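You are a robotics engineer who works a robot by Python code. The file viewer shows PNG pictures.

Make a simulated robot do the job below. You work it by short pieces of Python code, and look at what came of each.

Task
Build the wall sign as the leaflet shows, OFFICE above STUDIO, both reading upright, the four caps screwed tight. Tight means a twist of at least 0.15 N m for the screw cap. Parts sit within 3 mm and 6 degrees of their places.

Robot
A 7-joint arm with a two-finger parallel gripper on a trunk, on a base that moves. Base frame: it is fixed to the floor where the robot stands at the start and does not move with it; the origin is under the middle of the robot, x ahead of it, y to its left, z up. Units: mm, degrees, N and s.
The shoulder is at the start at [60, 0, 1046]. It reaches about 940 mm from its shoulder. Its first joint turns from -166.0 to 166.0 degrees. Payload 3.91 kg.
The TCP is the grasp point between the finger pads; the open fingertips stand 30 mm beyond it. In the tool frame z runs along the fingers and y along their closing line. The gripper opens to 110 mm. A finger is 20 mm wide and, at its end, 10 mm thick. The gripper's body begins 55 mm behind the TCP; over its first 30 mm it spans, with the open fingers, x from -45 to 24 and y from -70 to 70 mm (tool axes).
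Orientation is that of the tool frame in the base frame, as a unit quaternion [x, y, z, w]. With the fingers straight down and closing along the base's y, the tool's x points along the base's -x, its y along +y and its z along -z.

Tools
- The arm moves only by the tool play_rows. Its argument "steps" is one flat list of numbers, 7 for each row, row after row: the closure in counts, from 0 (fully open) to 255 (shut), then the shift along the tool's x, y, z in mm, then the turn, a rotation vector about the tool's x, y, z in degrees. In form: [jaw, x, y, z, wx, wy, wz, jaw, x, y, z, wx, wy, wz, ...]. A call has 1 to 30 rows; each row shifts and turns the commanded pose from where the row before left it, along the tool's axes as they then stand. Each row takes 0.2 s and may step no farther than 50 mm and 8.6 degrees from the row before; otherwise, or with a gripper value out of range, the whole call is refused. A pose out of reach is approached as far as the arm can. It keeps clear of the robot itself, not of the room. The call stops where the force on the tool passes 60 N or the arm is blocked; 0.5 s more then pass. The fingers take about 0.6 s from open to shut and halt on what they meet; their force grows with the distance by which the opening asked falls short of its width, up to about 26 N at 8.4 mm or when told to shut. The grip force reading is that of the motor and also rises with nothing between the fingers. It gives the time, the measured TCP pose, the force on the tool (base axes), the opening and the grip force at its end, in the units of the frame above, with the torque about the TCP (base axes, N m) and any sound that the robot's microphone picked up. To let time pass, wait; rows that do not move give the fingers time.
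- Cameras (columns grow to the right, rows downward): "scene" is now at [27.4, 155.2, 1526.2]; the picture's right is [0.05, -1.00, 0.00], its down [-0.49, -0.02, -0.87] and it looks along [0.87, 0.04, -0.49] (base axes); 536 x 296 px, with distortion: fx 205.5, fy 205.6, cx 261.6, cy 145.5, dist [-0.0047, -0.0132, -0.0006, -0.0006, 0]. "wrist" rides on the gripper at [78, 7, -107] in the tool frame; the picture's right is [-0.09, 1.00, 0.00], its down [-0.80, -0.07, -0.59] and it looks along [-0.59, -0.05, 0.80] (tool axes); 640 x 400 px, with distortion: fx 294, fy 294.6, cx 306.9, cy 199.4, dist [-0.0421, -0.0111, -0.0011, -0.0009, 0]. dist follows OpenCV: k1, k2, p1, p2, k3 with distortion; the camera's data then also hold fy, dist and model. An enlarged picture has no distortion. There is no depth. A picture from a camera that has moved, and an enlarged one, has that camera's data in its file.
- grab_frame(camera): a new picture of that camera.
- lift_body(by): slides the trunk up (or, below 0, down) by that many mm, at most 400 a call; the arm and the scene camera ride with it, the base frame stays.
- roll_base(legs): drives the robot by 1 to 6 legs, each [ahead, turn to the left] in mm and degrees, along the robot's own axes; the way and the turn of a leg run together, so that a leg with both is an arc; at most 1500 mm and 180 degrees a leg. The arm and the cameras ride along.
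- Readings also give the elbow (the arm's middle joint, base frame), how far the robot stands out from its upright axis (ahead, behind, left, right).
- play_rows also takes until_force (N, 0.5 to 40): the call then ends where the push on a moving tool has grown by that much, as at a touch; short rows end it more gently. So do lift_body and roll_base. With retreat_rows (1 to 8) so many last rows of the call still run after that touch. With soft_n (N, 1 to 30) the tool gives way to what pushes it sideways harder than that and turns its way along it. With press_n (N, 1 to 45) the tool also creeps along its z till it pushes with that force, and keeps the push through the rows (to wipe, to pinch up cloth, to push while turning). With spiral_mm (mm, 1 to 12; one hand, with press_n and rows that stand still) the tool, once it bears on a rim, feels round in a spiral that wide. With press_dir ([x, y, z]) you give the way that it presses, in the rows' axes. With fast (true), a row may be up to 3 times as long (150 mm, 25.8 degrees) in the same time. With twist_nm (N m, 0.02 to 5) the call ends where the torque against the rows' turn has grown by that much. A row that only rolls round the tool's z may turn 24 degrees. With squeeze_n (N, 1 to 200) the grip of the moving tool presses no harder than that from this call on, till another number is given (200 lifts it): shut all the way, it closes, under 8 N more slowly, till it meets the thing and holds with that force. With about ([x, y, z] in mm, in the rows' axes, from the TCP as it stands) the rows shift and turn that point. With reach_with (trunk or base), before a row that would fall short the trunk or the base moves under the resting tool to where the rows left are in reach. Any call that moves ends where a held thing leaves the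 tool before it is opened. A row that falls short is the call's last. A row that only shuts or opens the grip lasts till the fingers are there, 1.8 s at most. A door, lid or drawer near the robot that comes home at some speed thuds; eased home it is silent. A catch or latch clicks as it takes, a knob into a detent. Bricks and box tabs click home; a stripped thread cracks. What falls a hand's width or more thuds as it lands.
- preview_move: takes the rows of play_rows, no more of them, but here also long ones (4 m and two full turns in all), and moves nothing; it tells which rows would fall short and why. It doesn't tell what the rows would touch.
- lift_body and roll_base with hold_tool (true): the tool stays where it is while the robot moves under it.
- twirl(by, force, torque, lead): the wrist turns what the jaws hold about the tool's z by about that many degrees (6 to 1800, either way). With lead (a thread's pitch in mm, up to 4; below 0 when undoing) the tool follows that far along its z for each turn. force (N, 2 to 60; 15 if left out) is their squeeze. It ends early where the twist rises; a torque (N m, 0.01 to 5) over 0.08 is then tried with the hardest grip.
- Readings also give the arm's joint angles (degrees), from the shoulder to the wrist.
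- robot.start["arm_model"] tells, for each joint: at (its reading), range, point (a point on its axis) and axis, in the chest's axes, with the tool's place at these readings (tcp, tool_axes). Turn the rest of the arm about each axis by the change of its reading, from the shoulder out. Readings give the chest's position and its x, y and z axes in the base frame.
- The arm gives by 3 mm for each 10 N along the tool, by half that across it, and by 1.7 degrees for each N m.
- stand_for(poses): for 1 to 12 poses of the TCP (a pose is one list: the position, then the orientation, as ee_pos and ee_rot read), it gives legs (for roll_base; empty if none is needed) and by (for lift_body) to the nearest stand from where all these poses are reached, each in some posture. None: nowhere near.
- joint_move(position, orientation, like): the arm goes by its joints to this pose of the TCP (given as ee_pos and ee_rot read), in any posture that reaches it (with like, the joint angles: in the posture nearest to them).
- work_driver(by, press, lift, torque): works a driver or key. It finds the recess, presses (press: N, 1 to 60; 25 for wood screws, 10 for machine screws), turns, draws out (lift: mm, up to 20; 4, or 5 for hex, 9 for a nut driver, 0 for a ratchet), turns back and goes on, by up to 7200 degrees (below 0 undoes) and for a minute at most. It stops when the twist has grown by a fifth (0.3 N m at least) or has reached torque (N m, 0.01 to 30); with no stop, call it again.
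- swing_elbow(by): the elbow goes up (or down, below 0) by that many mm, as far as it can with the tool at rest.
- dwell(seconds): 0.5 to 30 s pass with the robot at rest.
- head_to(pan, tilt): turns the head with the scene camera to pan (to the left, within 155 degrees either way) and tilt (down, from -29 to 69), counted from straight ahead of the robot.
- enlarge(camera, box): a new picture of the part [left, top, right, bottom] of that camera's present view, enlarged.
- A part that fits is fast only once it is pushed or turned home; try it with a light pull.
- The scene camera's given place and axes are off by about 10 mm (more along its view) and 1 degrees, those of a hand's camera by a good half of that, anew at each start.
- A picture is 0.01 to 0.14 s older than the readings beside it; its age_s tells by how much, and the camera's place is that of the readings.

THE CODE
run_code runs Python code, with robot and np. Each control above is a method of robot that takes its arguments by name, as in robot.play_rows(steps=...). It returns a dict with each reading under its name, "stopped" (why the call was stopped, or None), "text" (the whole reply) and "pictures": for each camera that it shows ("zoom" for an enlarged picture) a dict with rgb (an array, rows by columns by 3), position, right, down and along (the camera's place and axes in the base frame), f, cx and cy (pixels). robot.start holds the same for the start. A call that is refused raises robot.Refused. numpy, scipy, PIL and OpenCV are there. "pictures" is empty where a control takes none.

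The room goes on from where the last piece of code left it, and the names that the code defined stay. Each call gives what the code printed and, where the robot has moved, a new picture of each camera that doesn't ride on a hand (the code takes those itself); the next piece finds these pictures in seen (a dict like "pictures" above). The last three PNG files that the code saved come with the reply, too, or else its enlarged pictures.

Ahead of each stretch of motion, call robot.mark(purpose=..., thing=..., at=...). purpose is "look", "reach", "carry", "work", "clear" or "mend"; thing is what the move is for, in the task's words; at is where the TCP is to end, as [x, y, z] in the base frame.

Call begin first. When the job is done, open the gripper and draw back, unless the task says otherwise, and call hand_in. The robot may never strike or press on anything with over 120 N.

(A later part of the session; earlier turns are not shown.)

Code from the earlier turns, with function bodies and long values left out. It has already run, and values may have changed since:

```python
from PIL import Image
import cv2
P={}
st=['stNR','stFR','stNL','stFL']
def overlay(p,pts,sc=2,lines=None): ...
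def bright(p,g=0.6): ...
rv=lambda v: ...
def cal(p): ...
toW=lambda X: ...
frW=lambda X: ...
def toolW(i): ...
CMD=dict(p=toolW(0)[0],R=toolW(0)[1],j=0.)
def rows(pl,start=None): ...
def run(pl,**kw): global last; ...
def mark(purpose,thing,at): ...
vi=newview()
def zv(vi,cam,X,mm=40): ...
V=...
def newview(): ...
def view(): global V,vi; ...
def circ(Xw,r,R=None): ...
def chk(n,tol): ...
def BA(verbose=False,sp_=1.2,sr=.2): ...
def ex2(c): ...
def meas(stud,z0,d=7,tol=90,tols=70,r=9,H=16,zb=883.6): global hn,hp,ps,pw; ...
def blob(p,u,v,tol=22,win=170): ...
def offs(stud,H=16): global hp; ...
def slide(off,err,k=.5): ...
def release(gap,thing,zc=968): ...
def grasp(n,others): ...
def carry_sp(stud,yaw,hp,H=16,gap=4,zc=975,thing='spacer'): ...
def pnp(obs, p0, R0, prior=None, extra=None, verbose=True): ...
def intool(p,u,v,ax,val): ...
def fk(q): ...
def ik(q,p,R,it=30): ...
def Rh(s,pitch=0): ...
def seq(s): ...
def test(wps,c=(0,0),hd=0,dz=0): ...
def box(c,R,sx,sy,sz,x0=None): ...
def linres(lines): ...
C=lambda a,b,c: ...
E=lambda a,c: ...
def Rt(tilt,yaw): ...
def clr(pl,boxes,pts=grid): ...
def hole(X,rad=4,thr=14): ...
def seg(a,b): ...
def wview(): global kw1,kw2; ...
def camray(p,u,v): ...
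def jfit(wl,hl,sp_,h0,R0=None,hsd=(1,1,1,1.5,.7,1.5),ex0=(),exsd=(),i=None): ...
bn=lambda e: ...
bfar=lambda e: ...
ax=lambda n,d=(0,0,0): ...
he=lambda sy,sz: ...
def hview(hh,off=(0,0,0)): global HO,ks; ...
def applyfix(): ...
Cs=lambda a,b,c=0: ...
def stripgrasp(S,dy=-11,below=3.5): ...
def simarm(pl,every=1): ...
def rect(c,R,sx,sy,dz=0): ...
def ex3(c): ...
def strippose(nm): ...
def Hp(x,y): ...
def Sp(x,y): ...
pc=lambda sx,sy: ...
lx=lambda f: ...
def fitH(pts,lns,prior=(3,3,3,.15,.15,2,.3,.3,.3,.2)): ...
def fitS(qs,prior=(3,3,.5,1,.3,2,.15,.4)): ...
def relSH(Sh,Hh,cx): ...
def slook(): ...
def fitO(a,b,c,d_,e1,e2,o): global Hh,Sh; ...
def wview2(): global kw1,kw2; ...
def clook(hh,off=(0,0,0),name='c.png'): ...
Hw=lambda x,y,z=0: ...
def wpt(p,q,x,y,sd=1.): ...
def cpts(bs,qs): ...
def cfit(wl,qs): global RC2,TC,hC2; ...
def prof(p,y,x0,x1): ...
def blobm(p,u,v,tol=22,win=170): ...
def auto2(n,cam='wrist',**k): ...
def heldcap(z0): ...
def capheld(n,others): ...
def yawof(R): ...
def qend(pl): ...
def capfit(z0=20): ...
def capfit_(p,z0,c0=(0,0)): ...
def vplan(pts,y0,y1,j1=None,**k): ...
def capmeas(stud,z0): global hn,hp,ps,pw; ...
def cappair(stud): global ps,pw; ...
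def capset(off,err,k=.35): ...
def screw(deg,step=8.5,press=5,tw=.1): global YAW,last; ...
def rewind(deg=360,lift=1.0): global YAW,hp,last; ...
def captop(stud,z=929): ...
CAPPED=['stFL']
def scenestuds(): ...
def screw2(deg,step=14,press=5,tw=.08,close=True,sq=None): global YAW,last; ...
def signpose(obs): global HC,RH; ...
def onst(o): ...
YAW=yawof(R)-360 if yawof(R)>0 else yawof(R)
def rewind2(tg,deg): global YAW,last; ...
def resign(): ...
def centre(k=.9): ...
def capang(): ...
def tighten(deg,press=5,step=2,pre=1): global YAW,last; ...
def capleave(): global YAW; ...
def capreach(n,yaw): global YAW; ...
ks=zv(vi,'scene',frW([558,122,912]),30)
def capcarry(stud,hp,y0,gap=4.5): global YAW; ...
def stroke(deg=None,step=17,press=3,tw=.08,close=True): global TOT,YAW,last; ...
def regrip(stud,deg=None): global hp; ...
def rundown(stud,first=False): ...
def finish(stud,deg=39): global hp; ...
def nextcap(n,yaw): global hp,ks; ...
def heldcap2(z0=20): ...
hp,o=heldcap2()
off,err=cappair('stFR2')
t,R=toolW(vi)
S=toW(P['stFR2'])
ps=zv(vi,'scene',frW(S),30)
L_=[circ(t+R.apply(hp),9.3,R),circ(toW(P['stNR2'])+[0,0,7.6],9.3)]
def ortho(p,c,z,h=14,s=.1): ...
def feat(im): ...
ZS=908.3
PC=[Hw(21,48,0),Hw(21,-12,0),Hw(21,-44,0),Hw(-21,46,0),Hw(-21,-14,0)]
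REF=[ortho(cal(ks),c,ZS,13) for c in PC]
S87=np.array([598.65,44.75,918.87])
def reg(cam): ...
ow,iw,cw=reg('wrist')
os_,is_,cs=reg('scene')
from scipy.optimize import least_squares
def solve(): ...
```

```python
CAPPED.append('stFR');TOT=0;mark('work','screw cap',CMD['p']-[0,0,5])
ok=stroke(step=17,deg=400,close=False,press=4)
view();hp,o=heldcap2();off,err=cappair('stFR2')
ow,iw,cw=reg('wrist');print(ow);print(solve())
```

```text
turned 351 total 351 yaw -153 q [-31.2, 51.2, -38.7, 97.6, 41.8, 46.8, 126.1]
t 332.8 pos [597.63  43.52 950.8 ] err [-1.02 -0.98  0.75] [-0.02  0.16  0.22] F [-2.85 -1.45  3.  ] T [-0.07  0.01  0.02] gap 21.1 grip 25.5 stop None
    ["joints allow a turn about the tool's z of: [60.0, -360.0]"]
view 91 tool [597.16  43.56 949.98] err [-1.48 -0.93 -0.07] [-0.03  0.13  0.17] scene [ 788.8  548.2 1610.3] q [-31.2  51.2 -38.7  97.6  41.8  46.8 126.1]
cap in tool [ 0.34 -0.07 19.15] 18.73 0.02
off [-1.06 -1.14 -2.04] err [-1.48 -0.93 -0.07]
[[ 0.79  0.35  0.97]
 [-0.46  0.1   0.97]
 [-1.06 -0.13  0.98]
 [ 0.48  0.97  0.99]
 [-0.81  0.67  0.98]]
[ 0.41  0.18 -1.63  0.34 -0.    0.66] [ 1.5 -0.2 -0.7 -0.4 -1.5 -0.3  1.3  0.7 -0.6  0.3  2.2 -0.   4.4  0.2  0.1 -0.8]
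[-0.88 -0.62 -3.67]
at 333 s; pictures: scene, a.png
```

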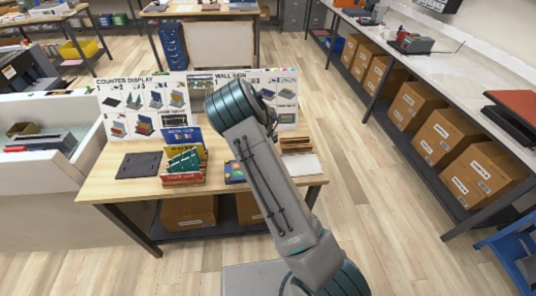

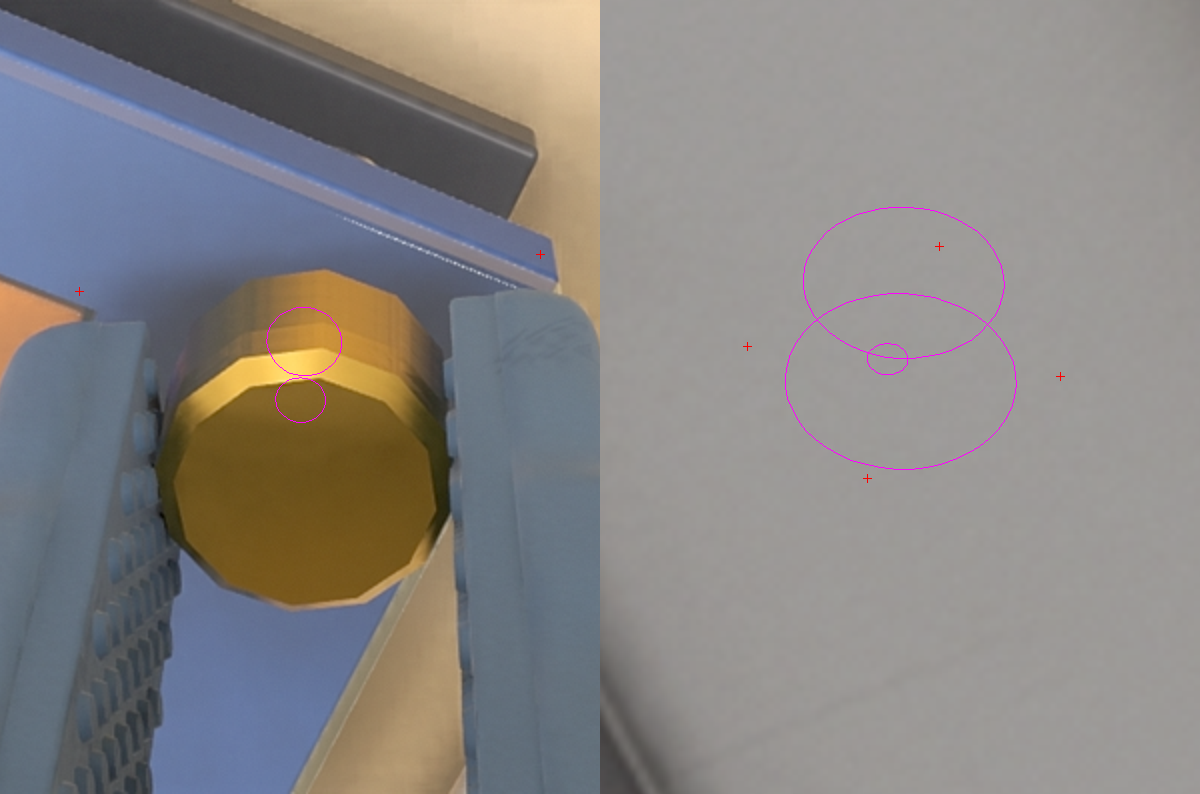

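```python
CMD['p'][:2]+=0.4*err[:2]*0
regrip('stFR2')
rundown('stFR2');view();hp,o=heldcap2();print(capang())
```

```text
t 336.9 pos [597.37  43.26 950.8 ] err [-1.27 -1.24 -0.4 ] [-0.11  0.2   0.68] F [ 0.56 -0.73  0.1 ] T [0.03 0.03 0.  ] gap 34.2 grip 0.0 stop None
    ["joints allow a turn about the tool's z of: [360.0, -60.0]"]
view 92 tool [596.42  43.44 949.7 ] err [-2.23 -1.06 -1.5 ] [-0.13  0.17  0.64] scene [ 788.9  547.4 1610.3] q [  21.2   50.3   36.5   97.7  -39.7   45.8 -127.5]
cap in tool [ 0.44 -1.   18.94] 18.76 0.022
turned 316 total 667 yaw -155 q [-30.8, 51.0, -38.0, 97.8, 41.5, 46.2, 127.4]
t 342.1 pos [597.19  43.4  947.5 ] err [-1.45 -1.1   0.88] [-0.   -0.    0.46] F [-0.04 -0.71  3.5 ] T [0.   0.   0.02] gap 21.3 grip 25.9 stop None
    ["joints allow a turn about the tool's z of: [60.0, -360.0]"]
t 346.3 pos [598.07  45.16 949.7 ] err [-0.57  0.66 -0.62] [ 0.16 -0.04  0.62] F [-0.73 -0.56 -0.5 ] T [ 0.02 -0.02  0.  ] gap 34.1 grip 0.1 stop None
    ["joints allow a turn about the tool's z of: [360.0, -60.0]"]
view 93 tool [598.32  45.14 949.54] err [-0.32  0.64 -0.78] [ 0.13 -0.01  0.64] scene [ 789.2  547.4 1610.3] q [  21.6   50.5   37.    97.6  -40.    46.  -127.2]
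cap in tool [-0.19  0.06 20.87] 18.49 0.019
turned 315 total 983 yaw -154 q [-30.5, 50.7, -37.6, 98.0, 41.2, 45.9, 127.4]
t 351.8 pos [596.9   43.46 948.8 ] err [-1.74 -1.04  0.6 ] [ 0.02 -0.16  0.5 ] F [1.24 0.56 2.4 ] T [-0.02  0.01  0.06] gap 21.3 grip 25.6 stop None
    ["joints allow a turn about the tool's z of: [60.0, -360.0]"]
t 355.9 pos [598.12  43.41 947.6 ] err [-0.53 -1.08 -1.84] [-0.11  0.2   0.98] F [0.43 0.12 0.3 ] T [ 0.    0.   -0.01] gap 34.0 grip 0.1 stop None
    ["joints allow a turn about the tool's z of: [360.0, -60.0]"]
view 94 tool [597.93  44.05 947.56] err [-0.71 -0.45 -1.89] [-0.08  0.23  0.95] scene [ 789.   547.5 1610.3] q [  21.7   50.9   37.3   97.5  -40.7   46.3 -127.2]
cap in tool [-0.73 -0.49 19.72] 18.65 0.018
turned 315 total 1298 yaw -154 q [-30.3, 51.0, -37.3, 97.6, 40.9, 46.0, 127.5]
t 361.4 pos [597.95  44.57 946.7 ] err [-0.7   0.08  0.6 ] [-0.   -0.    0.38] F [1.34 0.54 2.4 ] T [ 0.    0.02 -0.02] gap 21.2 grip 25.9 stop None
    ["joints allow a turn about the tool's z of: [60.0, -360.0]"]
t 365.1 pos [598.36  44.59 948.  ] err [-0.28  0.09 -0.57] [-0.24  0.1   0.91] F [-0.18 -0.88 -0.2 ] T [-0.01  0.01 -0.02] gap 33.9 grip 0.1 stop None
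    ["joints allow a turn about the tool's z of: [320.0, -110.0]"]
view 95 tool [598.21  44.48 948.27] err [-0.44 -0.02 -0.3 ] [-0.23  0.07  0.92] scene [ 789.3  547.5 1610.3] q [ 13.7  47.2  25.4  97.5 -28.5  42.  -82.4]
cap in tool [-0.08  0.34 20.23] 18.58 0.013
turned 160 total 1458 yaw -52 q [-14.0, 45.1, -13.5, 97.6, 15.1, 39.1, 44.1]
t 369.7 pos [598.45  44.06 947.9 ] err [-0.19 -0.44  0.33] [-0.09 -0.14  0.91] F [0.28 0.35 1.3 ] T [-0.08 -0.01 -0.03] gap 20.9 grip 25.9 stop stopped in row 18: the torque grew by the amount asked; the commanded pose is now the measured one
    ["joints allow a turn about the tool's z of: [160.0, -270.0]", 'stopped in row 18: the torque grew by the amount asked; the commanded pose is now the measured one']
view 96 tool [598.51  44.3  947.35] err [-0.13 -0.2  -0.22] [-0.06 -0.11  0.9 ] scene [ 789.2  547.7 1610.2] q [-14.   45.1 -13.5  97.6  15.1  39.1  44.1]
cap in tool [ 0.05 -0.06 20.56] 18.53 0.021
-13.39
at 370 s; pictures: scene, 1210_zoom.png, 1214_zoom.png, 1215_zoom.png
```

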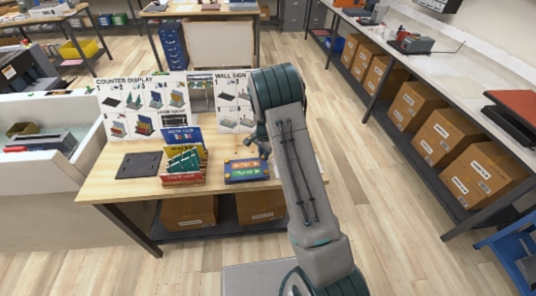

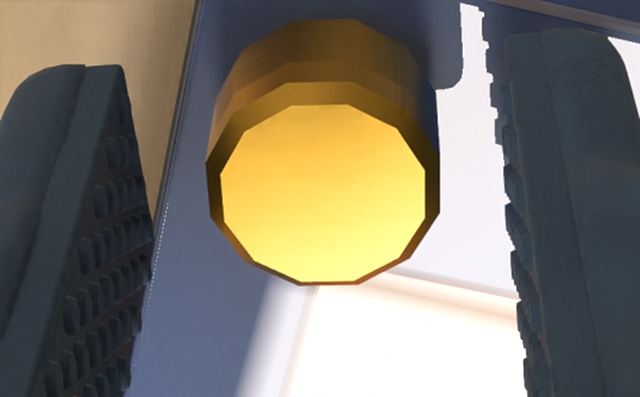

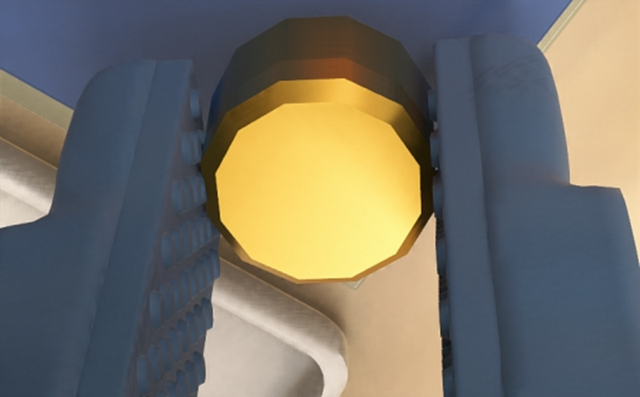

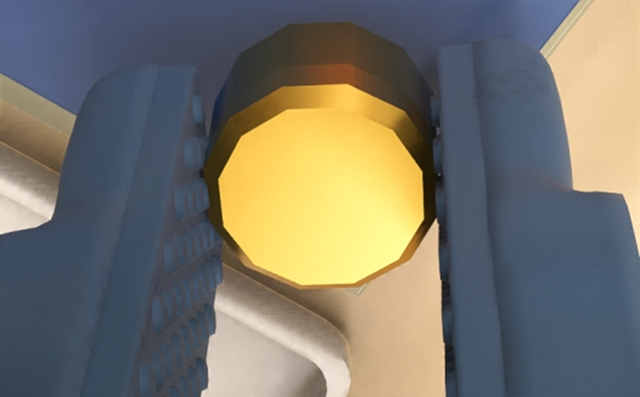

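```python
finish('stFR2')
```

```text
t 374.9 pos [598.4   44.28 945.9 ] err [-0.12 -0.02  1.2 ] [-0.11  0.01  1.42] F [-0.19 -1.39  4.8 ] T [0.02 0.08 0.2 ] gap 21.0 grip 25.8 stop None
    ["joints allow a turn about the tool's z of: [120.0, -310.0]"]
view 97 tool [598.31  44.51 946.02] err [-0.2   0.21  1.32] [-0.07  0.02  1.44] scene [ 789.   548.1 1610.3] q [-20.5  46.8 -22.6  97.5  25.3  40.9  74.8]
cap in tool [-0.51 -0.11 19.69] 18.65 0.025
cap angle in hand -5.25
off [-0.22 -0.94 -6.54] err [-0.2   0.21  1.32]
at 375 s; pictures: scene, a.png
```

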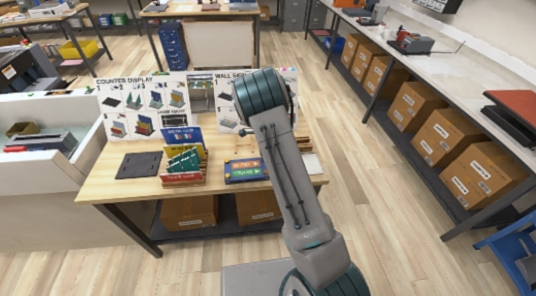

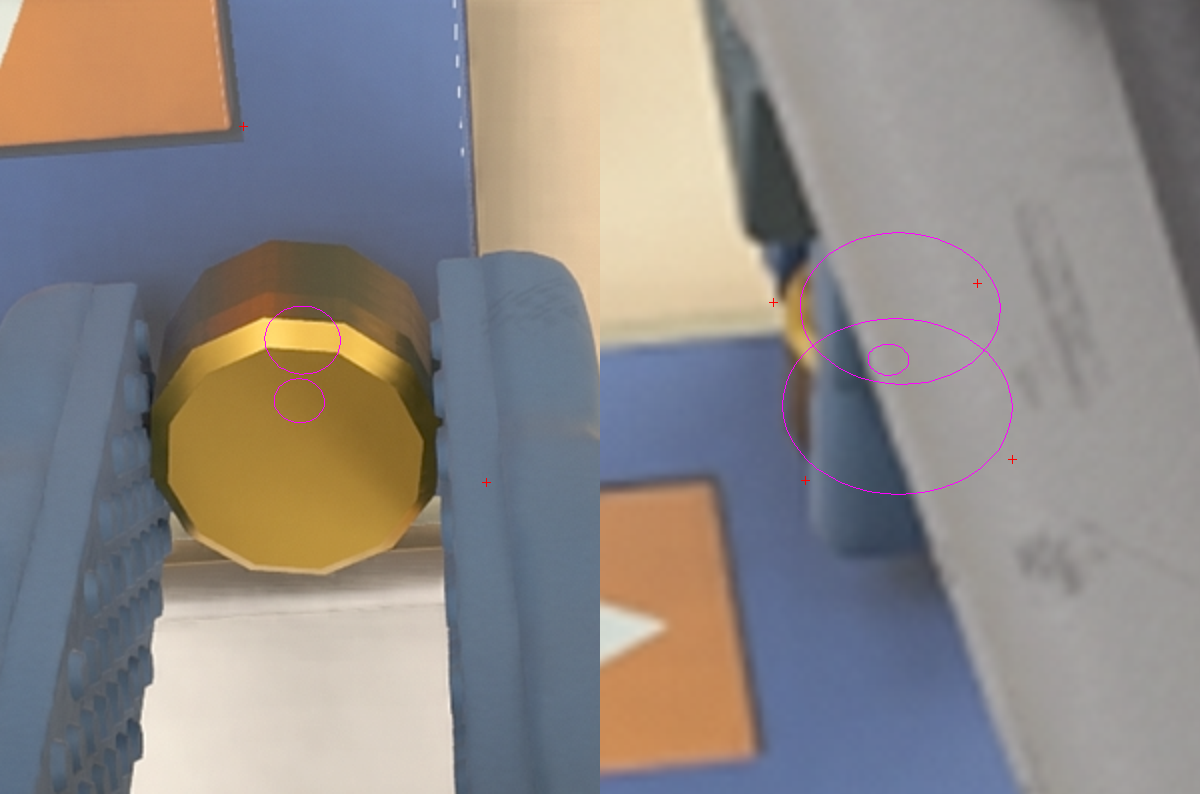

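```python
capleave()
p=CMD['p'].copy();end=np.array([470,-70,1090.])
pl=vplan([[p[0],p[1],1000],end],YAW,YAW+20,zfree=965,blend=25,ramp=.8)
print(len(pl),robot.preview_move(steps=rows(pl))['text']);print([(np.round(a[0]),a[2]) for a in pl])
mark('clear','wall sign',end);run(pl);YAW+=20;view()
kf=zv(vi,'scene',frW([558,122,912]),30);overlay(cal(kf),[],2).save('a.png')
for s_ in ['stFL2','stNR2','stNL2','stFR2']:print(s_,captop(s_))
z=robot.enlarge(camera='scene',box=[70,55,340,215]);Image.fromarray(z['pictures']['zoom']['rgb']).resize((1072,int(1072*z['pictures']['zoom']['rgb'].shape[0]/z['pictures']['zoom']['rgb'].shape[1])),Image.BICUBIC).save('b.png')
z=robot.enlarge(camera='scene',box=[205,64,310,136]);Image.fromarray(z['pictures']['zoom']['rgb']).resize((1072,int(1072*z['pictures']['zoom']['rgb'].shape[0]/z['pictures']['zoom']['rgb'].shape[1])),Image.BICUBIC).save('c.png')
```

```text
t 375.7 pos [599.3   44.19 945.1 ] err [ 0.79 -0.11 -0.8 ] [-0.11  0.01  0.96] F [0.51 0.51 0.3 ] T [-0.02 -0.01  0.01] gap 34.0 grip 0.1 stop None
    ["joints allow a turn about the tool's z of: [120.0, -310.0]"]
11 every row is in reach
[(array([599.,  44., 950.]), np.float64(176.1818181818182)), (array([599.,  44., 963.]), np.float64(176.1818181818182)), (array([598.,  44., 985.]), np.float64(176.1818181818182)), (array([ 585.,   32., 1009.]), np.float64(176.1818181818182)), (array([ 562.,   12., 1025.]), np.float64(176.1818181818182)), (array([ 539.,   -9., 1042.]), np.float64(176.1818181818182)), (array([ 516.,  -29., 1058.]), np.float64(176.1818181818182)), (array([ 496.,  -47., 1072.]), np.float64(176.1818181818182)), (array([ 482.,  -60., 1082.]), np.float64(176.1818181818182)), (array([ 473.,  -67., 1088.]), np.float64(176.1818181818182)), (array([ 470.,  -70., 1090.]), np.float64(176.1818181818182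))]
t 378.3 pos [ 472.41  -71.45 1086.8 ] err [ 2.41 -1.45 -3.2 ] [ 0.13 -0.22  0.81] F [-0.25  0.26 -0.6 ] T [ 0.03 -0.03  0.02] gap 34.0 grip 0.0 stop None
    ["joints allow a turn about the tool's z of: [170.0, -240.0]"]
view 98 tool [ 472.19  -71.95 1087.27] err [ 2.19 -1.95 -2.73] [ 0.08 -0.23  0.86] scene [ 789.1  547.6 1610.3] q [-13.3  17.8 -27.4 118.9  11.6  45.5  49.5]
stFL2 [ 0.   -0.71  7.47]
stNR2 [ 0.   -0.9   7.68]
stNL2 [ 0.   -0.86  7.42]
stFR2 [ 0.   -0.47  7.15]
at 378 s; pictures: scene, a.png, b.png, c.png
```

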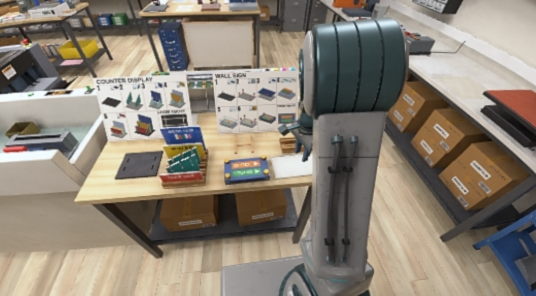

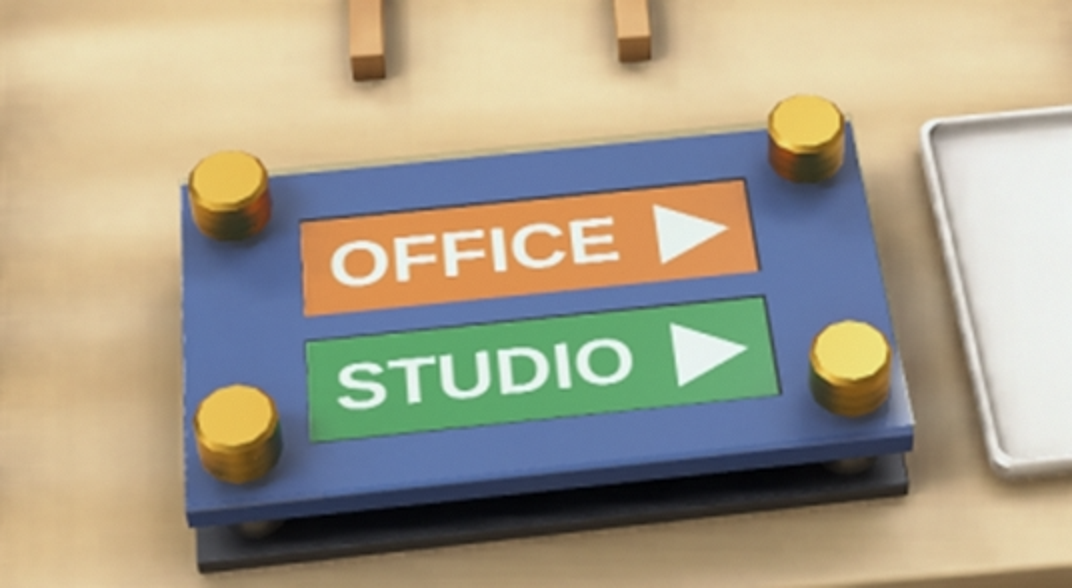

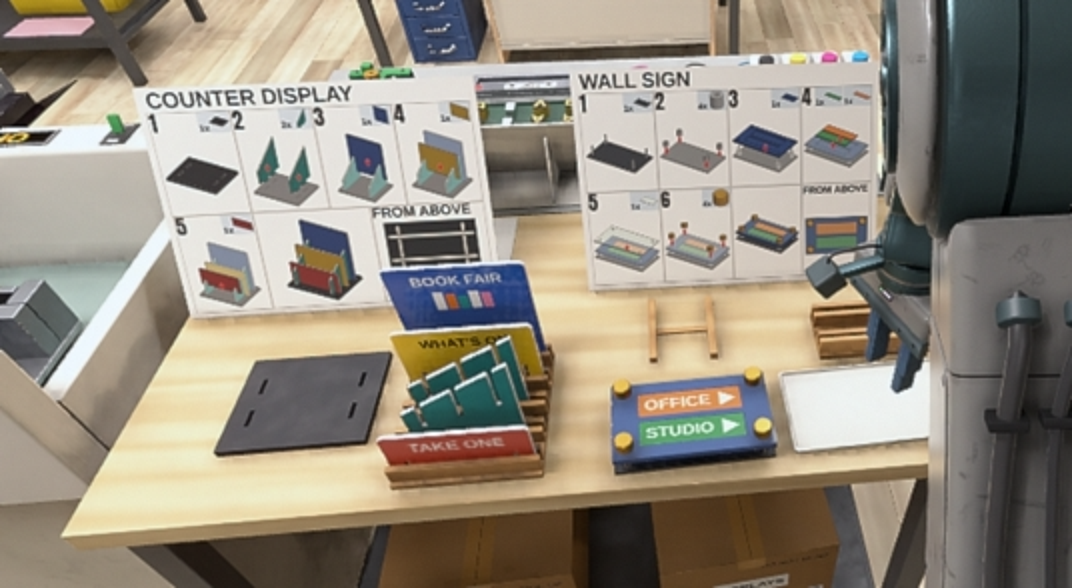

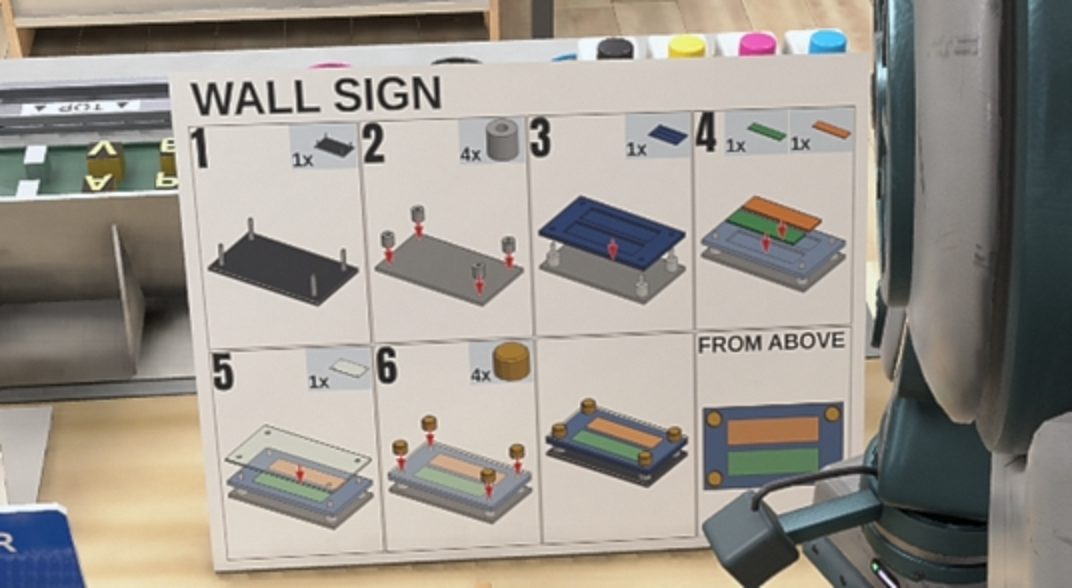

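Request:
hand_in()

```text
Handed in.
```

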